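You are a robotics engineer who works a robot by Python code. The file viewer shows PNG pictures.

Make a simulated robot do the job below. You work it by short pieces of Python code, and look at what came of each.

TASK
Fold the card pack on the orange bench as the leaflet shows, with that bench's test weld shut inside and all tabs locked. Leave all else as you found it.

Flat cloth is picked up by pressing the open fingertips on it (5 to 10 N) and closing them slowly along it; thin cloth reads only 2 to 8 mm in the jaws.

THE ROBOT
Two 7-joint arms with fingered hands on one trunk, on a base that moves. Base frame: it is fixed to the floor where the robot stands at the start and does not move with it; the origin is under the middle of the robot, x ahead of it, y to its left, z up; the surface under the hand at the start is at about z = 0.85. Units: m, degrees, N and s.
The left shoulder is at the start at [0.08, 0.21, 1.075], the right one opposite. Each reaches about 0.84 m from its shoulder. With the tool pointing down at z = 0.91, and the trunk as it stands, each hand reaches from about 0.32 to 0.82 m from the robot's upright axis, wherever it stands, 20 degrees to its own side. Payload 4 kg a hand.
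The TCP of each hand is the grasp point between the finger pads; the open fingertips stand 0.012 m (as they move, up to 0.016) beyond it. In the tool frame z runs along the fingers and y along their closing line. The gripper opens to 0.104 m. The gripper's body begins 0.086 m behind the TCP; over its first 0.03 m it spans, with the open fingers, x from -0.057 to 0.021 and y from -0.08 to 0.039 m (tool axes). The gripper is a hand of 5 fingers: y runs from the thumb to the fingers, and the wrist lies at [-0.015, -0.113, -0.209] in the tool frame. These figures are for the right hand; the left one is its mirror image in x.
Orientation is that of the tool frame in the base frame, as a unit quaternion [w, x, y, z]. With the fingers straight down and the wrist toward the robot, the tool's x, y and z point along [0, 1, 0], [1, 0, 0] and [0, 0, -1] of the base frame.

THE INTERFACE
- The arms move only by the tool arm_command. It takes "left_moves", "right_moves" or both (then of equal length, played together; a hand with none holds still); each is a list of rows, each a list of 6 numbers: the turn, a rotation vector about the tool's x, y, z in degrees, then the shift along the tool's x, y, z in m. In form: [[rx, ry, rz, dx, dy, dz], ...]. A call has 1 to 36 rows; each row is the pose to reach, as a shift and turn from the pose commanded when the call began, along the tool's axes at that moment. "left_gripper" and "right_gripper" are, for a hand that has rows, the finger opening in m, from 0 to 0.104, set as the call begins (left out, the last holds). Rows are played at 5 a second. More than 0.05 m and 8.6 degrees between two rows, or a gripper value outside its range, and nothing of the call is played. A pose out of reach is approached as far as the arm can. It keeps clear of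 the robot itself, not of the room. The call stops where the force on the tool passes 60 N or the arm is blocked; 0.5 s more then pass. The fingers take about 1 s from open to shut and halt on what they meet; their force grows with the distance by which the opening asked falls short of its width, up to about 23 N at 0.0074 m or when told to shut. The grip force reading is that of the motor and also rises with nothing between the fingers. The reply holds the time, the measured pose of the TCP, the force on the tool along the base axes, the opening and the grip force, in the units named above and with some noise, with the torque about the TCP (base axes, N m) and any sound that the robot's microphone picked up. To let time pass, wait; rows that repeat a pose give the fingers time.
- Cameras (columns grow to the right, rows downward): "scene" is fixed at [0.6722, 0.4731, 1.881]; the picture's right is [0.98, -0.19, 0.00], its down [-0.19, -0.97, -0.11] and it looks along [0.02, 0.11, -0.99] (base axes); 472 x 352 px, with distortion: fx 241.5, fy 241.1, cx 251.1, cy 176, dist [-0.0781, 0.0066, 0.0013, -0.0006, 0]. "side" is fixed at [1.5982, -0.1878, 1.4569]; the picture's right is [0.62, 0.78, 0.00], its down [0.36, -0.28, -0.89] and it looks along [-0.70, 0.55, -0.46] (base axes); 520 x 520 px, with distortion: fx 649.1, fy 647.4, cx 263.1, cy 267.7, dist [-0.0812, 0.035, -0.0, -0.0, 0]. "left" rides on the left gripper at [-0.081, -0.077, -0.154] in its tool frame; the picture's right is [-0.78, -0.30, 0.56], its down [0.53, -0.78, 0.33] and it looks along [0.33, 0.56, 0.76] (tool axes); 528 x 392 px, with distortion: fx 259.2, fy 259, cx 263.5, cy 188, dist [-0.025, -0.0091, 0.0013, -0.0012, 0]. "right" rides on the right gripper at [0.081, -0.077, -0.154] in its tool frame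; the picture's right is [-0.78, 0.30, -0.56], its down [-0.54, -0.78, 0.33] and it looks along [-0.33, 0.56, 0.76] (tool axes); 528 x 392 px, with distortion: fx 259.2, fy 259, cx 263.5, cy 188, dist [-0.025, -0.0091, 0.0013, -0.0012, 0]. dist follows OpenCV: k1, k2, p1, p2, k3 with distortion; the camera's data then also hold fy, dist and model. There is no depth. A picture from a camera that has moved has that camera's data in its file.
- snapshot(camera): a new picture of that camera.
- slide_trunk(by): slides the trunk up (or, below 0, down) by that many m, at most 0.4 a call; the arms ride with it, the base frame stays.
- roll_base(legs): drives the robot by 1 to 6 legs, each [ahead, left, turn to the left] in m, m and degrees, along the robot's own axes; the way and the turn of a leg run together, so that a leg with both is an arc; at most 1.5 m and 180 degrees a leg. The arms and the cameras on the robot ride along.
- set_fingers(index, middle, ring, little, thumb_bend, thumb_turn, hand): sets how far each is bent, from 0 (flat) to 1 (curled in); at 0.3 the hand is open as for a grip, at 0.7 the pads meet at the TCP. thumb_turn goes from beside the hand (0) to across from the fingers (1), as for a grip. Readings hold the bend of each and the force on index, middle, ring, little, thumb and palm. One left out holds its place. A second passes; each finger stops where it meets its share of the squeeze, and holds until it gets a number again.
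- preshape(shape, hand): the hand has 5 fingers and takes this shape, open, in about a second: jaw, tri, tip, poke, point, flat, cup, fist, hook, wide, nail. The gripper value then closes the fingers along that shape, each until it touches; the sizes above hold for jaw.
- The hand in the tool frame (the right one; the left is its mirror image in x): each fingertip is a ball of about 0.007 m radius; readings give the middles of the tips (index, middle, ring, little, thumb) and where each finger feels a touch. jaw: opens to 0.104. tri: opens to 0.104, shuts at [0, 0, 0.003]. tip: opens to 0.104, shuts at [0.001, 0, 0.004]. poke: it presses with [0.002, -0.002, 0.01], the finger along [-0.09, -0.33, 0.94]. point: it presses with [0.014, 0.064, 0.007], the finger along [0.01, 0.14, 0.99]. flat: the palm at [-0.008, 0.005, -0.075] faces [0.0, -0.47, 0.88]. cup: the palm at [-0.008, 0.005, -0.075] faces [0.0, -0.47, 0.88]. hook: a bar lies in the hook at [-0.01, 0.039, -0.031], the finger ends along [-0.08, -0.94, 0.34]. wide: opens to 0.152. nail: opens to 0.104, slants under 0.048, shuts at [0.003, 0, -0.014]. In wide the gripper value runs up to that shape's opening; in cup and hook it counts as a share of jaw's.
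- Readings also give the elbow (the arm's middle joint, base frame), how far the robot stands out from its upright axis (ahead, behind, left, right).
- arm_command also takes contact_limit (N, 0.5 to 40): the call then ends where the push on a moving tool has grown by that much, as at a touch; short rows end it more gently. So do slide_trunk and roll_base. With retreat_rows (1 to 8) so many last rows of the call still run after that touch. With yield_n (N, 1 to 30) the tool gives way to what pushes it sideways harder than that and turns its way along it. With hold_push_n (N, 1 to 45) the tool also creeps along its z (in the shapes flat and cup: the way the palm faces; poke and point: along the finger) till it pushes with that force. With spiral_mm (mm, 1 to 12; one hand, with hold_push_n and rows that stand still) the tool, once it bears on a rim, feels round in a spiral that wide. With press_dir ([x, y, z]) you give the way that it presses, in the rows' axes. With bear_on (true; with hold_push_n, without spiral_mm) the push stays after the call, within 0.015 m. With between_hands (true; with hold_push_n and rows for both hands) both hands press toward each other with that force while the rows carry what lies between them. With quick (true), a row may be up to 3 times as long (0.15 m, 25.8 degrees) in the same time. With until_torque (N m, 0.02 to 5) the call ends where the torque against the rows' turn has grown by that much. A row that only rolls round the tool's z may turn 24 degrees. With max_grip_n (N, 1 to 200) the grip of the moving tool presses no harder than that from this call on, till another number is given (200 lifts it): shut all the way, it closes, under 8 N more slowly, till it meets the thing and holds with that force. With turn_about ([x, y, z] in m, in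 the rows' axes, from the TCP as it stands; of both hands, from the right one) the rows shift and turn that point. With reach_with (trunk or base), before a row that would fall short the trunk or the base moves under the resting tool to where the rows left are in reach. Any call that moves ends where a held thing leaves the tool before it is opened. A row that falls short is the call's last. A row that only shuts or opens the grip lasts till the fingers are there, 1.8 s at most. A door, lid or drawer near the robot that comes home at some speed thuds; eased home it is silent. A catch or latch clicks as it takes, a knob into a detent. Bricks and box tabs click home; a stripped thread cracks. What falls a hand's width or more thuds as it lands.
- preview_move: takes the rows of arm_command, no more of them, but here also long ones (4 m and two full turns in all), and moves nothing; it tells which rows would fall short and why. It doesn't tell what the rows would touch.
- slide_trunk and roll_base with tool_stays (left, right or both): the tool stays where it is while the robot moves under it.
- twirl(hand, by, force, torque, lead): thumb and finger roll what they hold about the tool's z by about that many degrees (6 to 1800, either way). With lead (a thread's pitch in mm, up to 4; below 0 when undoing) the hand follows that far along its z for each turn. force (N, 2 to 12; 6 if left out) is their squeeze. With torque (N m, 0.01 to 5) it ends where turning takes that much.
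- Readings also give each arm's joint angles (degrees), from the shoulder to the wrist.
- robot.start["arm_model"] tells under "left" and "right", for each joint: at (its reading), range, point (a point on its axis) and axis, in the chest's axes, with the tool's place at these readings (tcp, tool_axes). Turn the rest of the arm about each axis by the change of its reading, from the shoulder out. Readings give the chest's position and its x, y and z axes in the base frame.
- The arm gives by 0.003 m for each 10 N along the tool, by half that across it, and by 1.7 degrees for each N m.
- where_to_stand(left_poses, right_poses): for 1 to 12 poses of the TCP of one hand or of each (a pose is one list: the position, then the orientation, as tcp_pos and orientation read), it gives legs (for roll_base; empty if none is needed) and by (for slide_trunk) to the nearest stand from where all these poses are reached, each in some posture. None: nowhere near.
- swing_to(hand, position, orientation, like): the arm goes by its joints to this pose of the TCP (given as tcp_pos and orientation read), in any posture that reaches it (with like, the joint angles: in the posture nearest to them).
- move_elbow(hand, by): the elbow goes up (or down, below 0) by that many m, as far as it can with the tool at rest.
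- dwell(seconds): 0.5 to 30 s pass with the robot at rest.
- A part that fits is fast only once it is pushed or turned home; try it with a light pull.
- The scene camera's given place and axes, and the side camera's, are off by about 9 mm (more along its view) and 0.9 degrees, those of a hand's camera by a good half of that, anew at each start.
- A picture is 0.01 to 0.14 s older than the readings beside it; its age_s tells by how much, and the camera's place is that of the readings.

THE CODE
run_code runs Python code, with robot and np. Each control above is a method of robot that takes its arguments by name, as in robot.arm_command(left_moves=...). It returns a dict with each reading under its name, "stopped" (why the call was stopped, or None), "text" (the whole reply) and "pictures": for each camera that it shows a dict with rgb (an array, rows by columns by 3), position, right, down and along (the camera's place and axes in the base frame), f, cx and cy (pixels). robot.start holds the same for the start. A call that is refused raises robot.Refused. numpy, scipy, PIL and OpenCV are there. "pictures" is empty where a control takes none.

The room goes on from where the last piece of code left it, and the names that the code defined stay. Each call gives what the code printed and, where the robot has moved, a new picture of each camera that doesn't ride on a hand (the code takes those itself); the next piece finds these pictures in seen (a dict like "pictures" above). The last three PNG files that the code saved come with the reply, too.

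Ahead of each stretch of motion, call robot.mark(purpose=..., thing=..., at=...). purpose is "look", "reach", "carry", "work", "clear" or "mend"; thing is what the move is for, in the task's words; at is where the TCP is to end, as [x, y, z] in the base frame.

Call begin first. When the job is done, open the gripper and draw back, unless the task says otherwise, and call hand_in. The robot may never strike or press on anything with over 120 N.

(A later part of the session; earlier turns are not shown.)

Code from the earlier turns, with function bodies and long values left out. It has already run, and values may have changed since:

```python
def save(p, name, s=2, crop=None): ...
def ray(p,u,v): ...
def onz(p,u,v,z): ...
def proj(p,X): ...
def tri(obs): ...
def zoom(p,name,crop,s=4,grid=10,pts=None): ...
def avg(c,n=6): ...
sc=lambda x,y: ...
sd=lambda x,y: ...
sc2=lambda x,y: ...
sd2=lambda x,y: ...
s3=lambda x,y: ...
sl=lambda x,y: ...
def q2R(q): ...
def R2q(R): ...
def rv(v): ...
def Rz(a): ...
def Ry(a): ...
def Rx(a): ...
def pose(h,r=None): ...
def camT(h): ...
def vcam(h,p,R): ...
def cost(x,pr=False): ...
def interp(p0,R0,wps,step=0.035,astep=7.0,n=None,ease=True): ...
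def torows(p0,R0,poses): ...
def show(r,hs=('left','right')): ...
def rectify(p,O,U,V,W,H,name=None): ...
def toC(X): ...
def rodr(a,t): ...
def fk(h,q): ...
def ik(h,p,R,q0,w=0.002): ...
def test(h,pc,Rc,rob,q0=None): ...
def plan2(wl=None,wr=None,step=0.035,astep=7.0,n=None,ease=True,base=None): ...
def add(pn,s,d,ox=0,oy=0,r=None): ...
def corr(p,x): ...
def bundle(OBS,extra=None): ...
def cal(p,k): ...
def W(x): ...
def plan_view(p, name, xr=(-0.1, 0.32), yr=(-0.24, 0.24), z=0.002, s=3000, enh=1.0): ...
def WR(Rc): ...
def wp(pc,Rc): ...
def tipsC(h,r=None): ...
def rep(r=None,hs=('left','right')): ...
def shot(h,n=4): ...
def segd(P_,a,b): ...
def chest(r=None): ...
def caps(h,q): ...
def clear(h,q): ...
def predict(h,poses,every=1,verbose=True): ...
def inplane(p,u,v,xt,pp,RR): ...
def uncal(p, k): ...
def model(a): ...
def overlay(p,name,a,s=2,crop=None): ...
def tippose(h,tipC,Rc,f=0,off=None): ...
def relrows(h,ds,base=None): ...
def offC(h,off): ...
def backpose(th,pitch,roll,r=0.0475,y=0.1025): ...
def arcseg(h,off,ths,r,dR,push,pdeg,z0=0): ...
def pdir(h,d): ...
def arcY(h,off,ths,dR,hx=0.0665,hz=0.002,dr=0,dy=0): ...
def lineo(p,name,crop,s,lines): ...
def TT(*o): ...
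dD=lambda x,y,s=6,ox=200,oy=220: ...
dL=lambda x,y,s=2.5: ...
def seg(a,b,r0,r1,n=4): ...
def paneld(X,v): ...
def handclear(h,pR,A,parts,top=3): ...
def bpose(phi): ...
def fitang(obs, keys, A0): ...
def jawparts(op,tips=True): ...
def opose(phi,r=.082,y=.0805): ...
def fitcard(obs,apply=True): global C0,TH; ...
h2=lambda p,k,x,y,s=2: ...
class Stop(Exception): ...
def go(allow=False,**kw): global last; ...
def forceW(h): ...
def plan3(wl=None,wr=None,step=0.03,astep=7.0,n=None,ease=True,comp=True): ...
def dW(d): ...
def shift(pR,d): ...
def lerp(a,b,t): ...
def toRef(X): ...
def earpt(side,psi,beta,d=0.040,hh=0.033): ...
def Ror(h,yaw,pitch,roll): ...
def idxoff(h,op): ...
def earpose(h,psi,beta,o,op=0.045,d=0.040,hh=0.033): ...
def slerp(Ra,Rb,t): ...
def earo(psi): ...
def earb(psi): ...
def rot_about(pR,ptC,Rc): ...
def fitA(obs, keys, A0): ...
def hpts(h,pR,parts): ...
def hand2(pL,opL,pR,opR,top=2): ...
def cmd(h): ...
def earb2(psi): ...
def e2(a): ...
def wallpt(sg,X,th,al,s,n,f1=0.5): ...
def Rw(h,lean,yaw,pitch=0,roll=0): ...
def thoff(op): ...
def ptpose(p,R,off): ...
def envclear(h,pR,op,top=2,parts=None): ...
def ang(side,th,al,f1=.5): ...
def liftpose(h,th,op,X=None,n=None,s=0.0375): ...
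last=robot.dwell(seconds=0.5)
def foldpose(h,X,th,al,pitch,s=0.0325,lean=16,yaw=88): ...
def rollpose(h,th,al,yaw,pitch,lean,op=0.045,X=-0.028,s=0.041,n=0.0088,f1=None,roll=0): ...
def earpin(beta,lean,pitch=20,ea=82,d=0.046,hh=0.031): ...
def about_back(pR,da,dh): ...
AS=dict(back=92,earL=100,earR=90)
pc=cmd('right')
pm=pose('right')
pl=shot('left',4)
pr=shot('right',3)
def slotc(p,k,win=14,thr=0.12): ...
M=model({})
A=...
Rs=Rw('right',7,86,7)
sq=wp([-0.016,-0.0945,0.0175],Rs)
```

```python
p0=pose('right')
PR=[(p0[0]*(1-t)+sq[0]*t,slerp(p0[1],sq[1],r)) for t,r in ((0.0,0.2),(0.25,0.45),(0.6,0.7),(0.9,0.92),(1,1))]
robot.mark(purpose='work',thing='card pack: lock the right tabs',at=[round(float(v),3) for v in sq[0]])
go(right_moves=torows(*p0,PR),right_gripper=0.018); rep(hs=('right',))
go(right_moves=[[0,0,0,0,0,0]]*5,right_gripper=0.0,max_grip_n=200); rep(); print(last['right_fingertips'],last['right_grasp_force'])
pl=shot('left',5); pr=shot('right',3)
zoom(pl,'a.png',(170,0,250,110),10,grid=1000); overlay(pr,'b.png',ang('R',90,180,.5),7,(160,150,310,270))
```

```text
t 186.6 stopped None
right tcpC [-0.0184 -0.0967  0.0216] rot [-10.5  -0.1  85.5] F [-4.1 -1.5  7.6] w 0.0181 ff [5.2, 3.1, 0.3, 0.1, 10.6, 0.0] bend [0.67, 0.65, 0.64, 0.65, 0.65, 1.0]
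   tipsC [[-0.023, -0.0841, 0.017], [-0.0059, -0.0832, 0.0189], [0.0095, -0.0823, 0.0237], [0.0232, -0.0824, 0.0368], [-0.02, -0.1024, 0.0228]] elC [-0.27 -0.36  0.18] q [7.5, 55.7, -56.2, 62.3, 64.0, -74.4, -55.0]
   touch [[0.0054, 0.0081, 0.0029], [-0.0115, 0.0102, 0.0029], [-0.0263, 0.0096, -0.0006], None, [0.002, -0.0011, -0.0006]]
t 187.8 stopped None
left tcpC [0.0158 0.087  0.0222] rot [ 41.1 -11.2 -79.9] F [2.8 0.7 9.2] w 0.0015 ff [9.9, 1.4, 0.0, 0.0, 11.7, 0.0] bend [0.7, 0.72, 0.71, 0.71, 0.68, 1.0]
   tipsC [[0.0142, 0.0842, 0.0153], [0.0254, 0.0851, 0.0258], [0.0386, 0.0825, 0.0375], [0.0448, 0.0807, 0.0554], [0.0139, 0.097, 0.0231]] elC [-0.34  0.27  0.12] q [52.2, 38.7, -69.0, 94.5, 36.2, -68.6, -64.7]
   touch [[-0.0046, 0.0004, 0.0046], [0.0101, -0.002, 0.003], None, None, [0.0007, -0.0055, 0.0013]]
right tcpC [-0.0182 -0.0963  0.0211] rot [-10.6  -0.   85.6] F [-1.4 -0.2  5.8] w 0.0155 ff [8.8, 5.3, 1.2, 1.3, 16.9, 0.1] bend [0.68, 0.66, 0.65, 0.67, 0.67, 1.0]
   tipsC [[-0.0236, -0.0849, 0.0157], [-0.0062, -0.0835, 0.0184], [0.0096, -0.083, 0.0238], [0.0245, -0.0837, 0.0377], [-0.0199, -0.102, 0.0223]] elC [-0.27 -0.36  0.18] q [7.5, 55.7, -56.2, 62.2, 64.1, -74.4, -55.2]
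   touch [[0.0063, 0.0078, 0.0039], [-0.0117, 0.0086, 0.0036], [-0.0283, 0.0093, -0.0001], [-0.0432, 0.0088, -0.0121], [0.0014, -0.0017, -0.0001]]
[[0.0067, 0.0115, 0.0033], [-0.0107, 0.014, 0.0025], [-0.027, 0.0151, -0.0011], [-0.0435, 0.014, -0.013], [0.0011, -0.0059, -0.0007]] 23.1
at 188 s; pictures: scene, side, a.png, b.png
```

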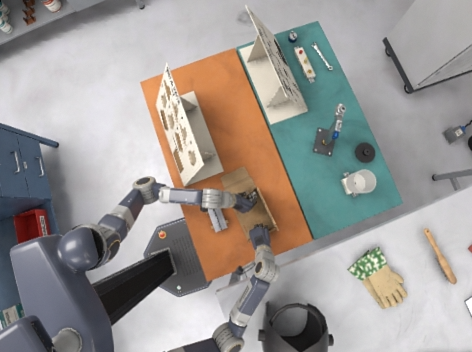

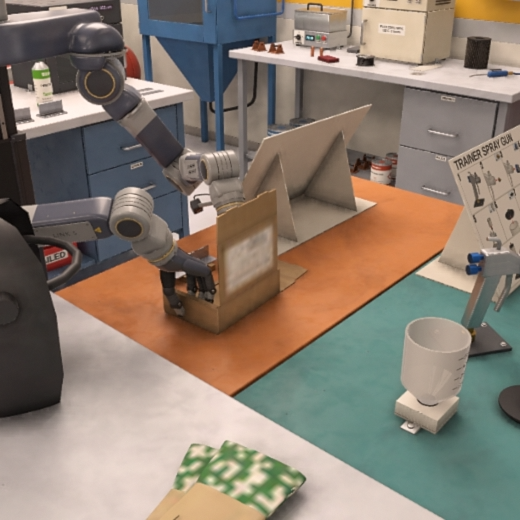

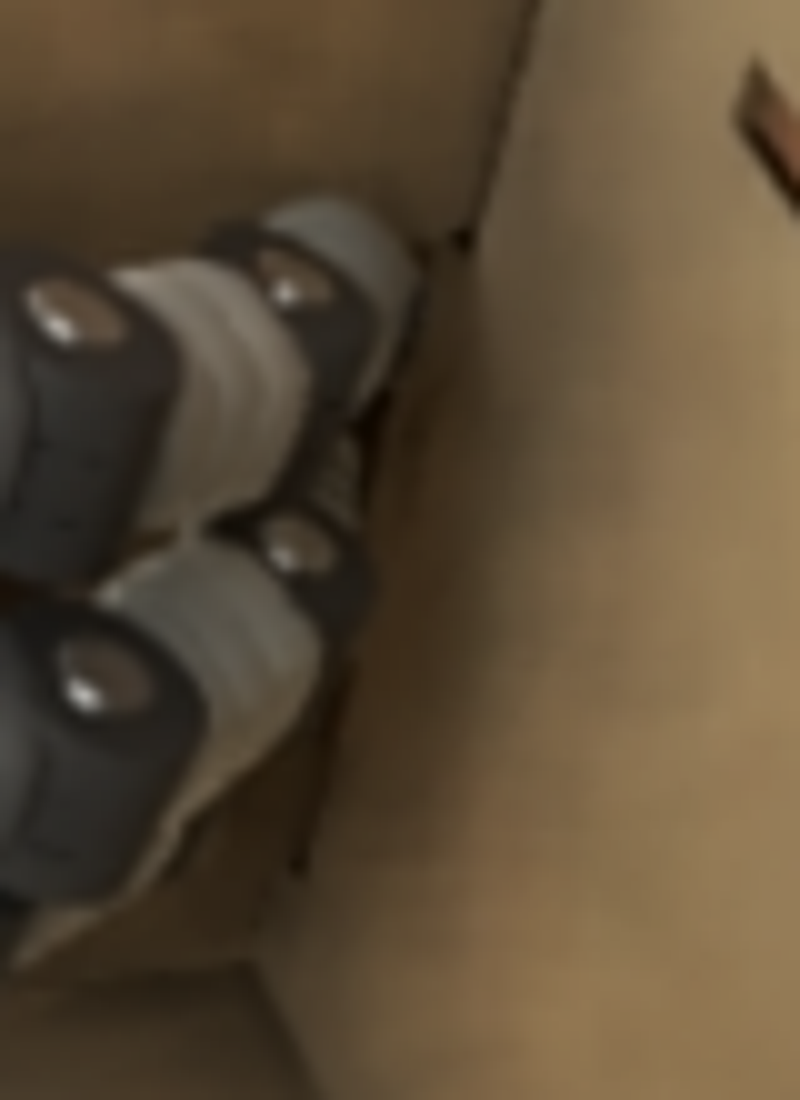

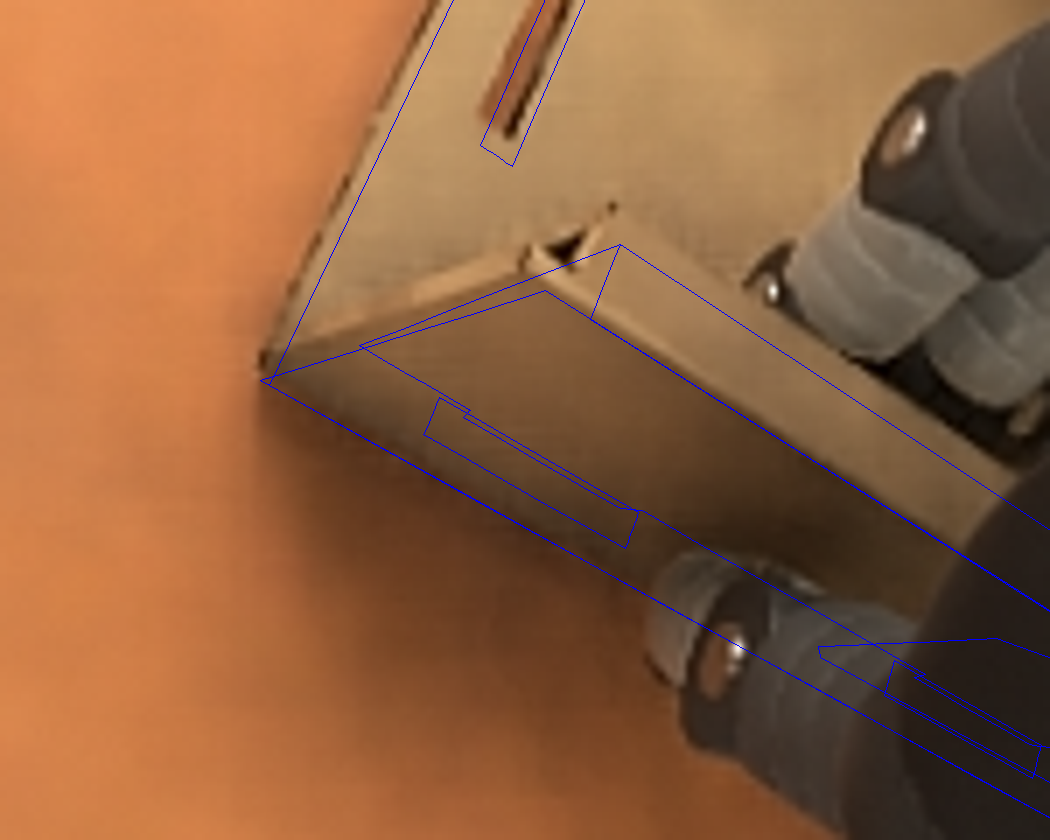

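```python
pc=cmd('right'); pm=pose('right'); c=toC(pm[0]+pm[1]@np.array([0,0.003,0.002]))
PR=[shift(rot_about(pc,c,Rx(-a)),[0,0,-d]) for a,d in ((3,0.001),(7,0.002),(11,0.003),(15,0.004),(17,0.004),(17,0.004))]
print(hand2(pose('left'),0.002,PR[-1],0.009)); _=predict('right',PR,5)
go(right_moves=torows(*pc,PR)); rep(); print(last['right_fingertips'],last['right_grasp_force'])
pl=shot('left',5); pr=shot('right',3)
zoom(pl,'a.png',(170,0,250,110),10,grid=1000); overlay(pr,'b.png',ang('R',90,180,.5),7,(160,150,310,270))
```

```text
[(0.041, 'little_up', 'little_up'), (0.042, 'idx_up', 'idx_up')]
4 [-0.018 -0.096  0.015] err 0.000 0.0 [ -1.  62. -62.  56.  56. -80. -47.] [(np.float64(0.05), 'fore', 'helmet'), (np.float64(0.061), 'elbow', 'helmet')]
5 [-0.018 -0.096  0.015] err 0.000 0.0 [ -1.  62. -62.  56.  56. -80. -47.] [(np.float64(0.05), 'fore', 'helmet'), (np.float64(0.061), 'elbow', 'helmet')]
t 189.2 stopped None
left tcpC [0.0158 0.0872 0.0222] rot [ 41.1 -11.3 -80. ] F [2.6 1.2 9.4] w 0.0015 ff [9.8, 1.5, 0.1, 0.0, 11.4, 0.0] bend [0.7, 0.72, 0.71, 0.71, 0.68, 1.0]
   tipsC [[0.0142, 0.0844, 0.0153], [0.0253, 0.0853, 0.0258], [0.0385, 0.0826, 0.0376], [0.0447, 0.0808, 0.0555], [0.0139, 0.0972, 0.0231]] elC [-0.34  0.27  0.13] q [52.1, 38.7, -68.9, 94.4, 36.2, -68.5, -64.7]
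   touch [[-0.0056, -0.0002, 0.0051], [0.0106, -0.0024, 0.003], None, None, [-0.0001, -0.0053, 0.0019]]
right tcpC [-0.0173 -0.0942  0.0205] rot [-23.4  11.9  85.3] F [-2.7 -0.3 12.6] w 0.0156 ff [13.8, 8.5, 0.4, 0.0, 23.1, 0.1] bend [0.7, 0.67, 0.67, 0.68, 0.66, 1.0]
   tipsC [[-0.0224, -0.0843, 0.0139], [-0.0052, -0.0825, 0.0152], [0.0105, -0.0828, 0.02], [0.0232, -0.0784, 0.0332], [-0.0197, -0.103, 0.023]] elC [-0.25 -0.33  0.22] q [-0.9, 62.2, -61.4, 56.9, 56.2, -80.1, -47.0]
   touch [[0.006, 0.0071, 0.004], [-0.0153, 0.0105, 0.0091], [-0.0277, 0.0082, 0.0006], None, [0.0007, -0.0043, -0.0013]]
[[0.0062, 0.0112, 0.0016], [-0.011, 0.0137, 0.0017], [-0.0272, 0.0129, -0.0007], [-0.0414, 0.0129, -0.0131], [0.0017, -0.0093, 0.0009]] 23.4
at 189 s; pictures: scene, side, a.png, b.png
```

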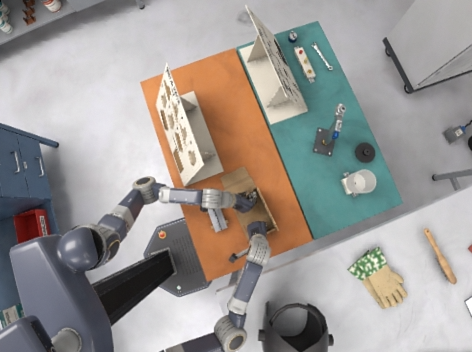

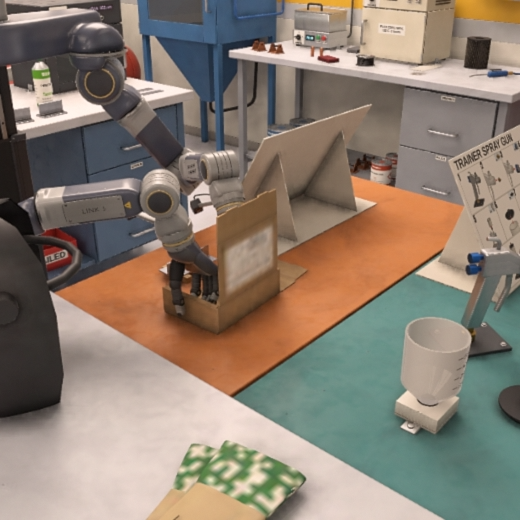

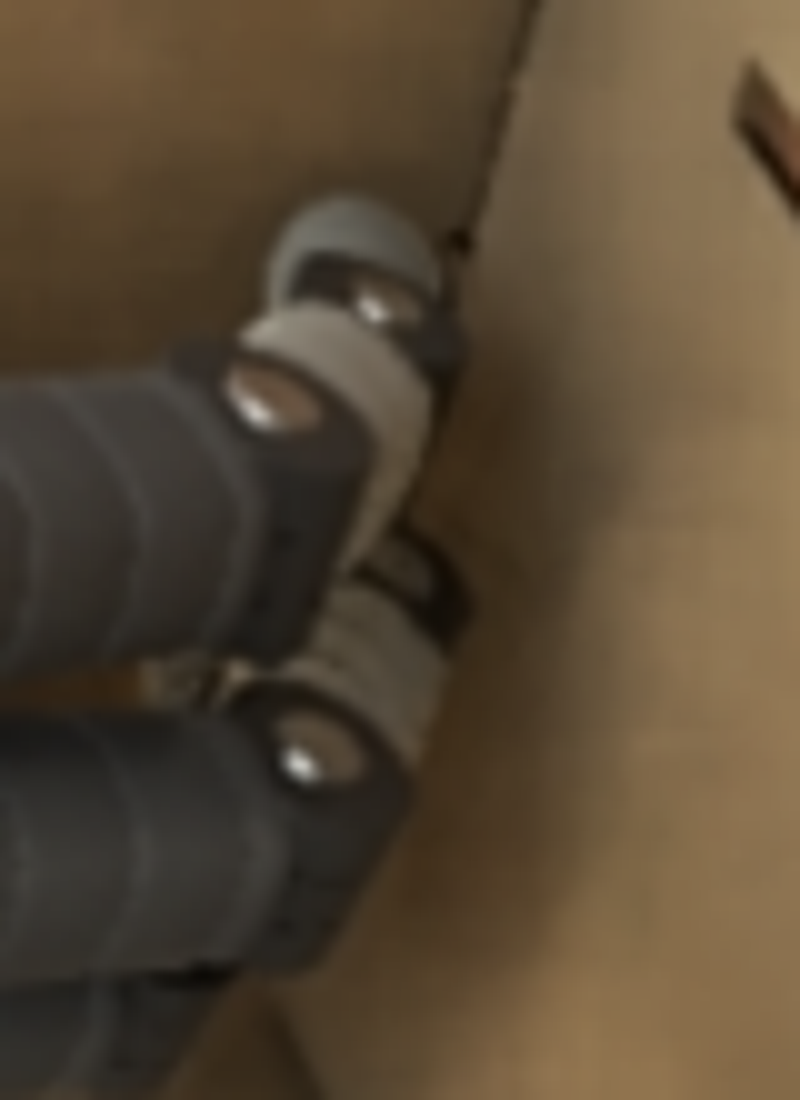

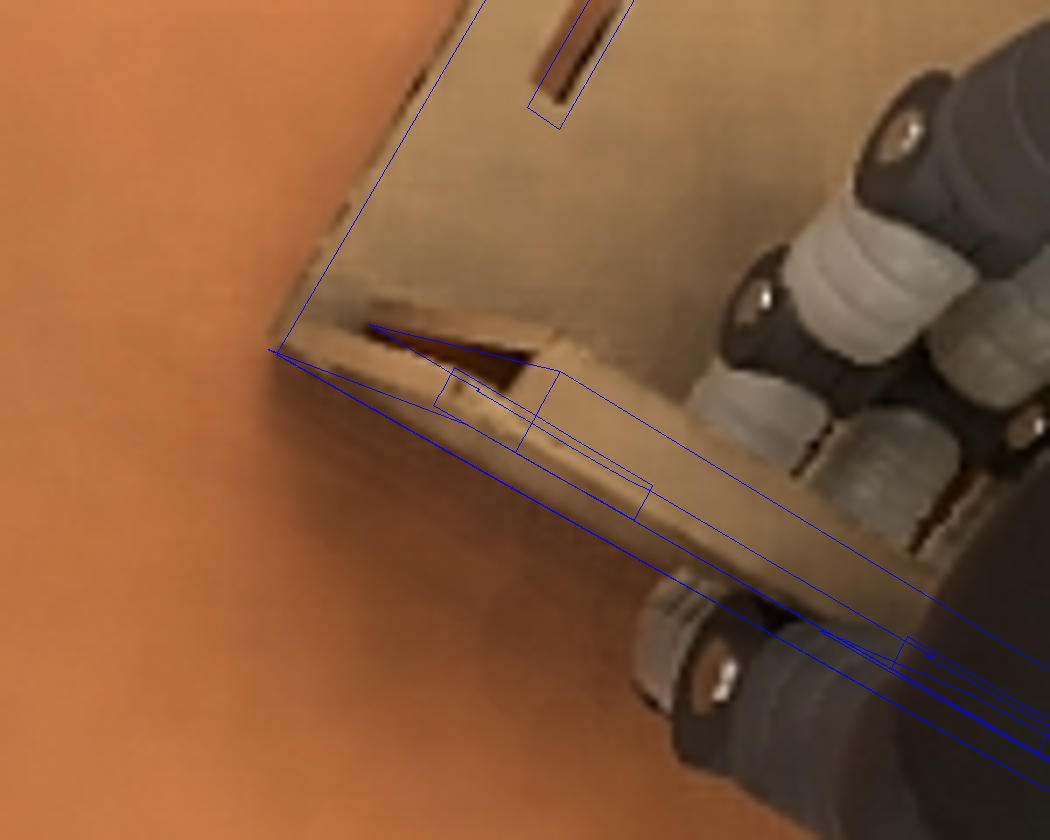

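```python
print([k for k in last.keys() if not k.startswith(('left_','right_'))]); print([k for k in last.keys() if k.startswith('right_')])
print([l for l in last['text'].split('\n') if 'sound' in l.lower() or 'click' in l.lower()])
pl=shot('left',8); pr=shot('right',8); pd=shot('side',6)
def enh(p,name,crop,s,g=0.6):
    from PIL import Image
    x0,y0,x1,y1=crop; a=p['rgb'][y0:y1,x0:x1].astype(float); lo,hi=np.percentile(a,0.5),np.percentile(a,99.5)
    a=(np.clip((a-lo)/(hi-lo),0,1)**g*255).astype(np.uint8)
    Image.fromarray(a).resize(((x1-x0)*s,(y1-y0)*s),Image.BICUBIC).save(name)
enh(pl,'a.png',(190,0,250,50),16); enh(pr,'b.png',(185,180,275,240),12); enh(pd,'c.png',(150,270,230,340),12)
```

```text
['stopped', 'text', 'time', "right joints allow a turn about the tool's z of", 'trunk travel left (down, up)', 'robot x, y, heading', 'stands out', 'chest position', 'chest axes', 'pictures']
['right_tcp_pos', 'right_orientation', 'right_ft_force', 'right_torque', 'right_grip_width', 'right_grasp_force', 'right_shape', 'right_bend', 'right_finger forces', 'right_fingertips', 'right_touch', 'right_joint angles', 'right_elbow']
[]
at 189 s; pictures: a.png, b.png, c.png
```

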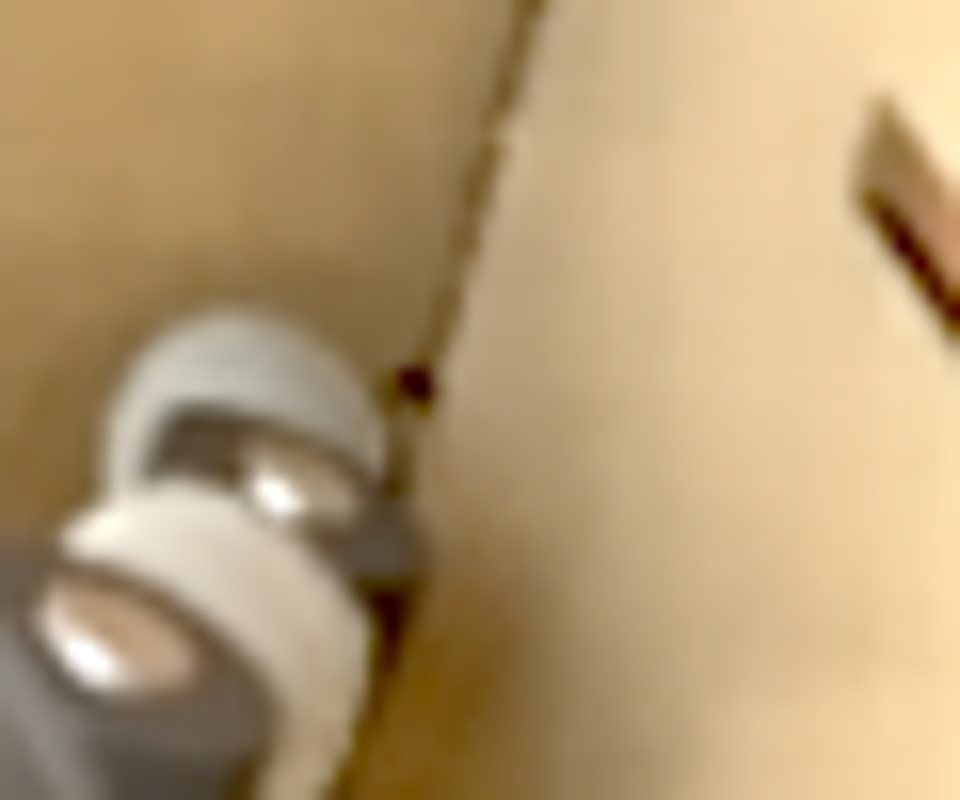

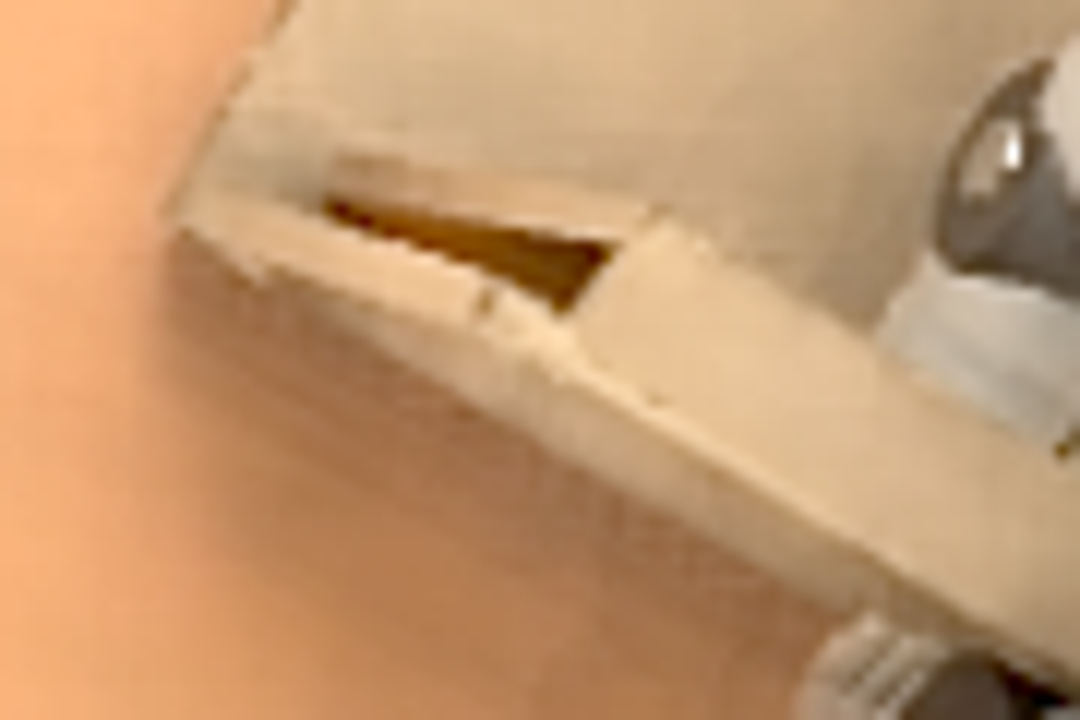

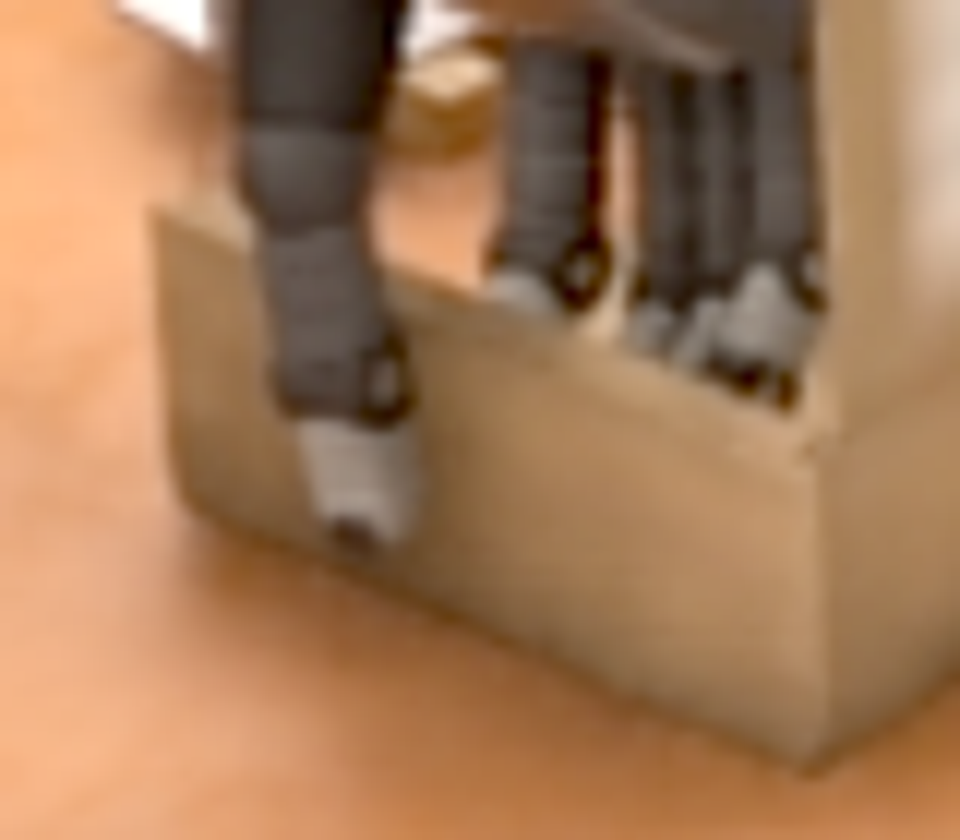

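```python
LOG=[]
_go=go
def go(allow=False,**kw):
    try: return _go(allow=allow,**kw)
    finally: LOG.append({k:v for k,v in last.items() if k!='pictures'})
pc=PR[-1]
PR=[shift(pc,[0,0,-d]) for d in (0.002,0.004,0.006,0.007,0.007,0.007)]
go(right_moves=torows(*pc,PR)); rep(); print(last['right_fingertips'],last['right_grasp_force'])
pl=shot('left',6); pr=shot('right',6)
enh(pl,'a.png',(190,0,250,50),16); enh(pr,'b.png',(185,180,275,240),12)
```

```text
t 190.5 stopped None
left tcpC [0.0156 0.0873 0.0222] rot [ 41.3 -11.3 -79.9] F [2.9 0.5 8.5] w 0.0014 ff [9.7, 1.5, 0.1, 0.0, 11.5, 0.0] bend [0.7, 0.72, 0.71, 0.71, 0.68, 1.0]
   tipsC [[0.014, 0.0844, 0.0153], [0.0251, 0.0853, 0.0258], [0.0383, 0.0827, 0.0376], [0.0444, 0.0808, 0.0555], [0.0137, 0.0973, 0.0231]] elC [-0.34  0.27  0.13] q [52.0, 38.8, -68.9, 94.1, 36.3, -68.3, -64.8]
   touch [[-0.0054, -0.0005, 0.005], [0.01, -0.0018, 0.0033], None, None, [0.0015, -0.0048, 0.0013]]
right tcpC [-0.0161 -0.0918  0.0184] rot [-23.6  11.4  85.2] F [-4.1 -1.4 26.1] w 0.0158 ff [14.0, 7.9, 1.1, 0.0, 24.5, 0.0] bend [0.71, 0.68, 0.68, 0.68, 0.66, 1.0]
   tipsC [[-0.0219, -0.083, 0.0133], [-0.0049, -0.0821, 0.0134], [0.011, -0.0815, 0.0183], [0.0244, -0.0762, 0.0315], [-0.0176, -0.1016, 0.0212]] elC [-0.25 -0.33  0.22] q [-1.2, 62.0, -61.3, 56.3, 56.1, -79.5, -47.4]
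   touch [[0.0059, 0.0063, 0.003], [-0.0148, 0.0093, 0.0074], [-0.0282, 0.0068, 0.0017], None, [0.0014, -0.0061, -0.0015]]
[[0.0068, 0.0096, 0.0006], [-0.01, 0.0118, 0.0022], [-0.0265, 0.0118, -0.0006], [-0.0414, 0.0129, -0.0131], [0.0008, -0.0102, 0.001]] 23.3
at 191 s; pictures: scene, side, a.png, b.png
```

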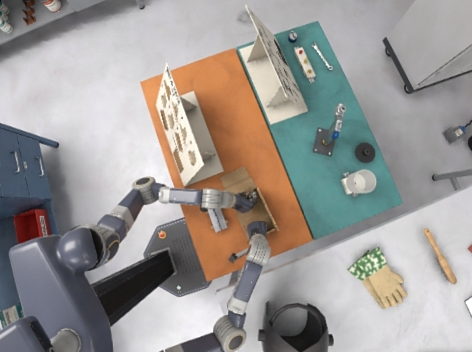

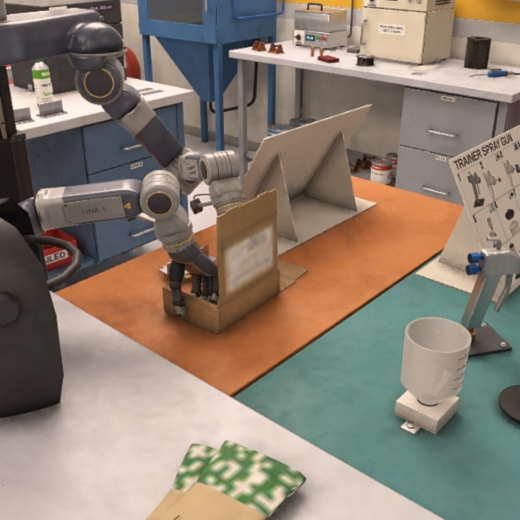

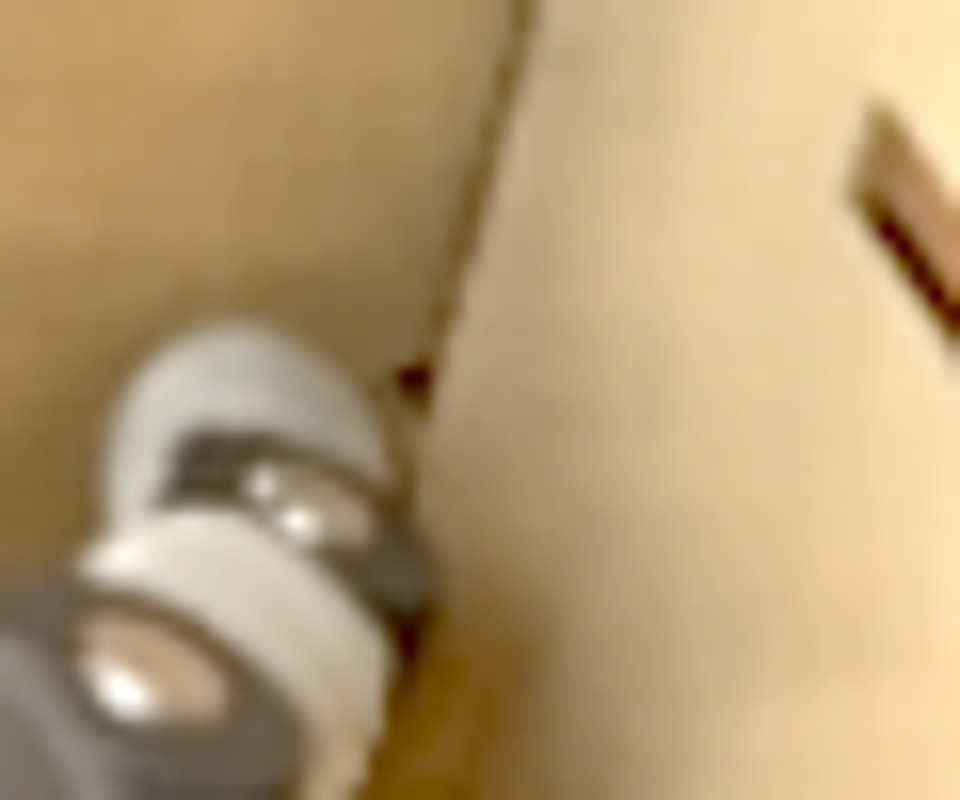

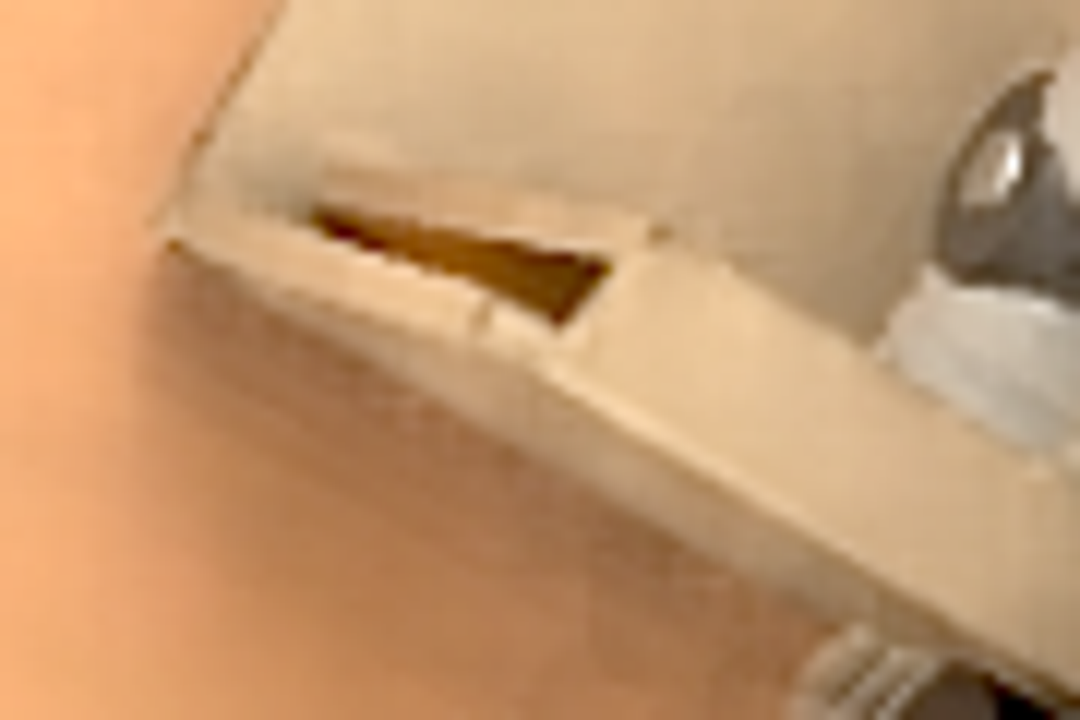

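```python
pc=PR[-1]
PR=[shift(pc,[0,0,d]) for d in (0.002,0.003,0.003,0.003)]
go(right_moves=torows(*pc,PR),right_gripper=0.0,max_grip_n=7); rep(hs=('right',)); print(last['right_fingertips'],last['right_grasp_force'])
pl=shot('left',5); enh(pl,'a.png',(190,0,250,50),16)
pr=shot('right',5); enh(pr,'b.png',(185,180,275,240),12)
```

```text
t 191.8 stopped None
right tcpC [-0.0166 -0.0916  0.0182] rot [-23.7  12.1  85. ] F [-0.1  2.3 13.5] w 0.0147 ff [11.4, 1.9, 0.9, 0.0, 7.9, 0.0] bend [0.7, 0.66, 0.67, 0.66, 0.65, 1.0]
   tipsC [[-0.0213, -0.0828, 0.0116], [-0.0047, -0.0828, 0.013], [0.0124, -0.0813, 0.0178], [0.0246, -0.0749, 0.03], [-0.0174, -0.1032, 0.0206]] elC [-0.24 -0.33  0.21] q [-1.3, 61.9, -61.5, 56.5, 55.8, -79.8, -46.8]
   touch [[0.0071, 0.0069, 0.0061], [-0.0109, 0.0065, 0.0063], [-0.0274, 0.0069, 0.0019], None, [0.0009, -0.0181, -0.0307]]
[[0.0058, 0.0102, 0.002], [-0.0108, 0.0111, 0.0027], [-0.0283, 0.0121, -0.0004], [-0.0419, 0.0143, -0.0126], [0.0, -0.0117, 0.0023]] 7.7
at 192 s; pictures: scene, side, a.png, b.png
```

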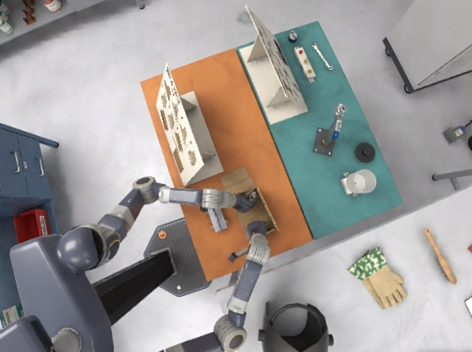

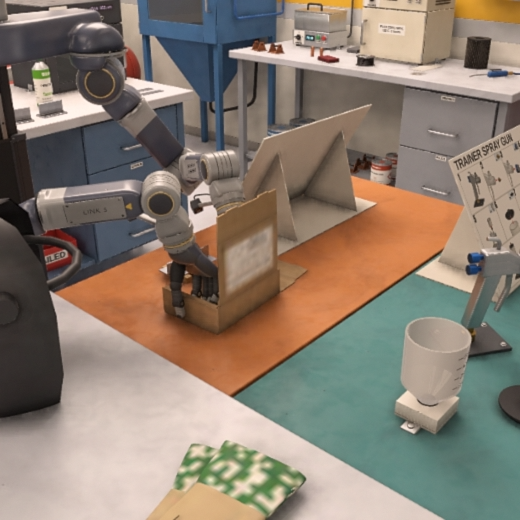

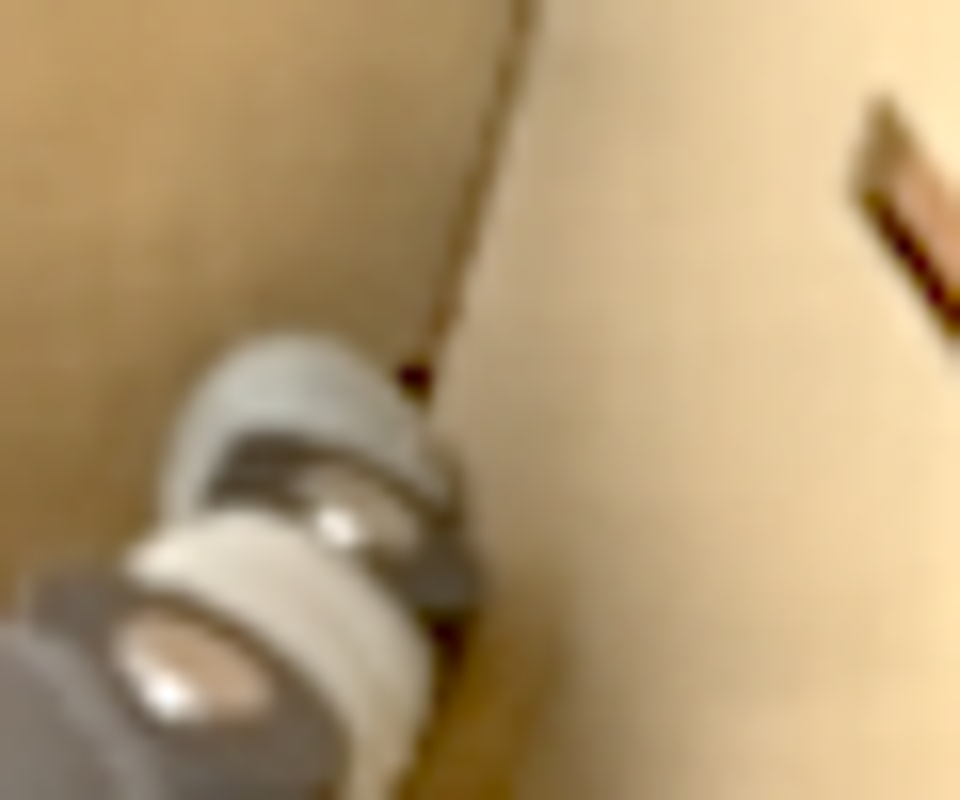

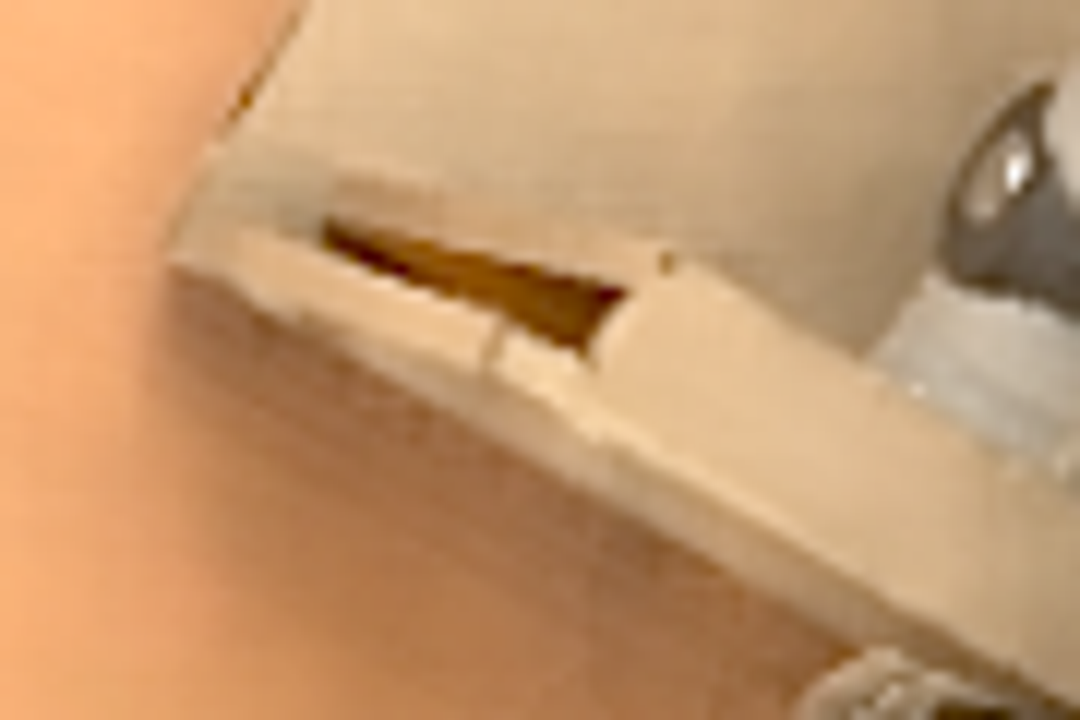

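```python
pl=shot('left',3); pr=shot('right',3)
import inspect
from PIL import Image
Image.fromarray(pl['rgb']).resize((1056,784),Image.LANCZOS).save('l.png')
Image.fromarray(pr['rgb']).resize((1056,784),Image.LANCZOS).save('r.png')
```

```text
at 192 s; pictures: l.png, r.png
```

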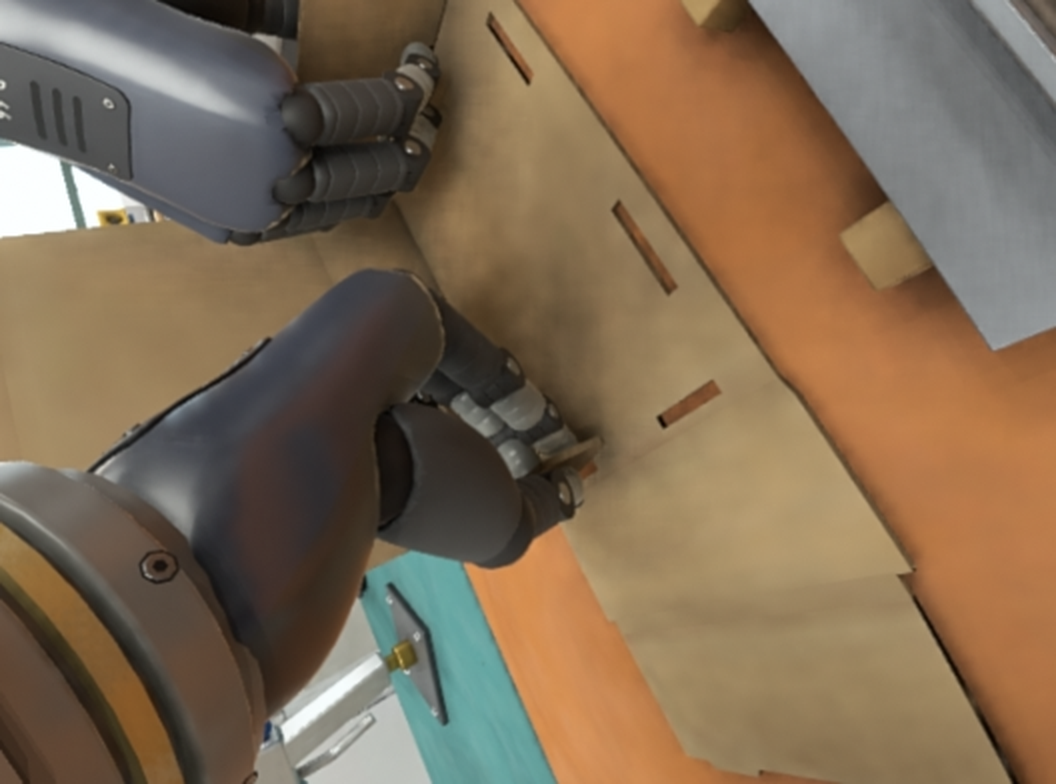

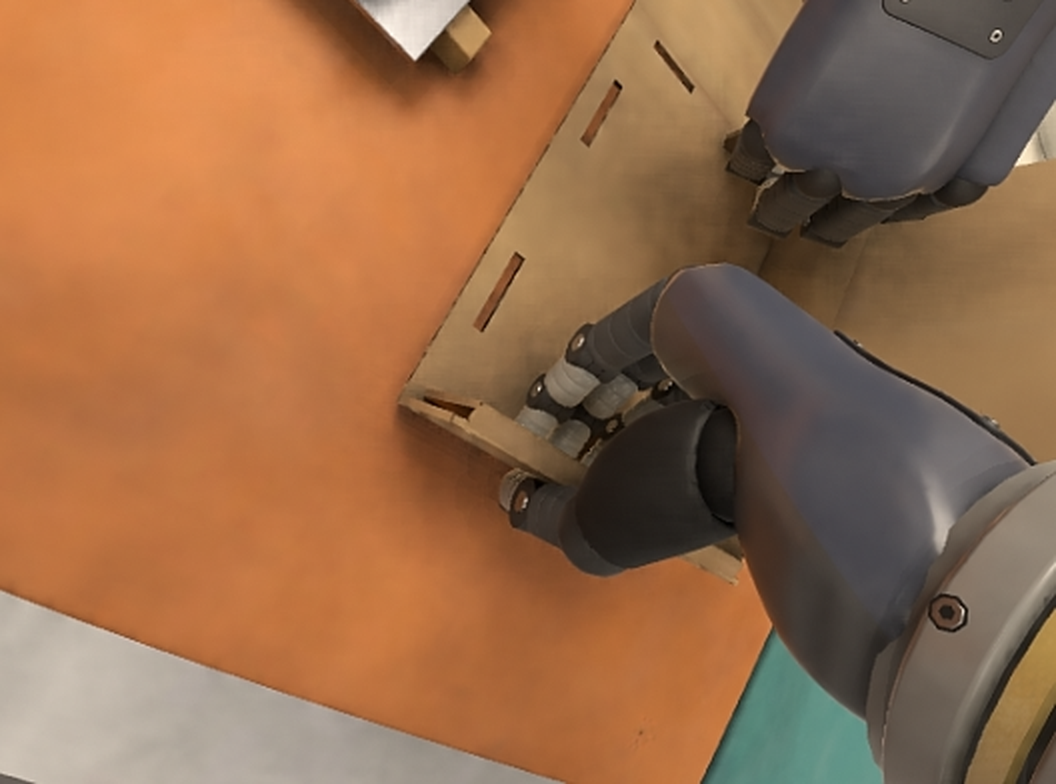

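```python
pl=shot('left',8); pr=shot('right',8)
enh(pl,'a.png',(190,0,250,50),16)
enh(pr,'b.png',(190,180,310,250),9)
enh(pl,'c.png',(150,0,290,130),7)
print(last['text'])
print(tipsC('right'))
print(AS)
```

```text
time: 191.8
left_tcp_pos: [0.6641, 0.5311, 0.8224]
left_orientation: [-0.203, 0.925, 0.18, 0.266]
left_ft_force: [1.7, 1.8, 8.3]
left_mean force: [1.65, 1.12, 9.46]
left_torque: [-0.03, 0.0, -0.03]
left_grip_width: 0.0015
left_grasp_force: 15.2
left_shape: jaw
left_bend: [0.71, 0.72, 0.71, 0.71, 0.68, 1.0]
left_finger forces: [9.7, 1.4, 0.1, 0.0, 11.5, 0.0]
left_fingertips: [[-0.0052, 0.0043, 0.0035], [0.0099, 0.0027, 0.0016], [0.0274, 0.0045, -0.0015], [0.0426, 0.0024, -0.0127], [-0.001, -0.01, 0.0017]]
left_touch: [[-0.0049, 0.0002, 0.0058], [0.0104, -0.0018, 0.0025], -, -, [0.0, -0.005, 0.0013]]
left_joint angles: [52.1, 38.7, -68.9, 94.4, 36.2, -68.6, -64.7]
left_elbow: [0.2673, 0.6147, 0.928]
right_tcp_pos: [0.6804, 0.3499, 0.8185]
right_orientation: [0.091, -0.1, 0.973, -0.189]
right_ft_force: [-0.7, 2.2, 13.5]
right_mean force: [-1.47, 1.01, 14.43]
right_torque: [0.27, 0.09, 0.09]
right_grip_width: 0.0147
right_grasp_force: 7.7
right_shape: jaw
right_bend: [0.7, 0.66, 0.67, 0.66, 0.65, 1.0]
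right_finger forces: [11.4, 1.9, 0.9, 0.0, 7.9, 0.0]
right_fingertips: [[0.0058, 0.0102, 0.002], [-0.0108, 0.0111, 0.0027], [-0.0283, 0.0121, -0.0004], [-0.0419, 0.0143, -0.0126], [0.0, -0.0117, 0.0023]]
right_touch: [[0.0071, 0.0069, 0.0061], [-0.0109, 0.0065, 0.0063], [-0.0274, 0.0069, 0.0019], -, [0.0009, -0.0181, -0.0307]]
right_joint angles: [-1.3, 61.9, -61.5, 56.5, 55.8, -79.8, -46.8]
right_elbow: [0.5254, 0.0626, 1.0143]
right joints allow a turn about the tool's z of: [130.0, -40.0]
trunk travel left (down, up): [-0.539, 0.301]
robot x, y, heading: [0.1507, 0.2276, 9.2]
stands out: [0.595, 0.27, 0.439, 0.297]
chest position: [0.1517, 0.2267, 1.1649]
chest axes: [[0.9873, 0.1588, -0.0005], [-0.1588, 0.9873, -0.0007], [0.0004, 0.0007, 1.0]]
[[-0.0213 -0.0828  0.0116]
 [-0.0047 -0.0828  0.013 ]
 [ 0.0124 -0.0813  0.0178]
 [ 0.0246 -0.0749  0.03  ]
 [-0.0174 -0.1032  0.0206]]
{'back': 92, 'earL': 100, 'earR': 90}
at 192 s; pictures: a.png, b.png, c.png
```

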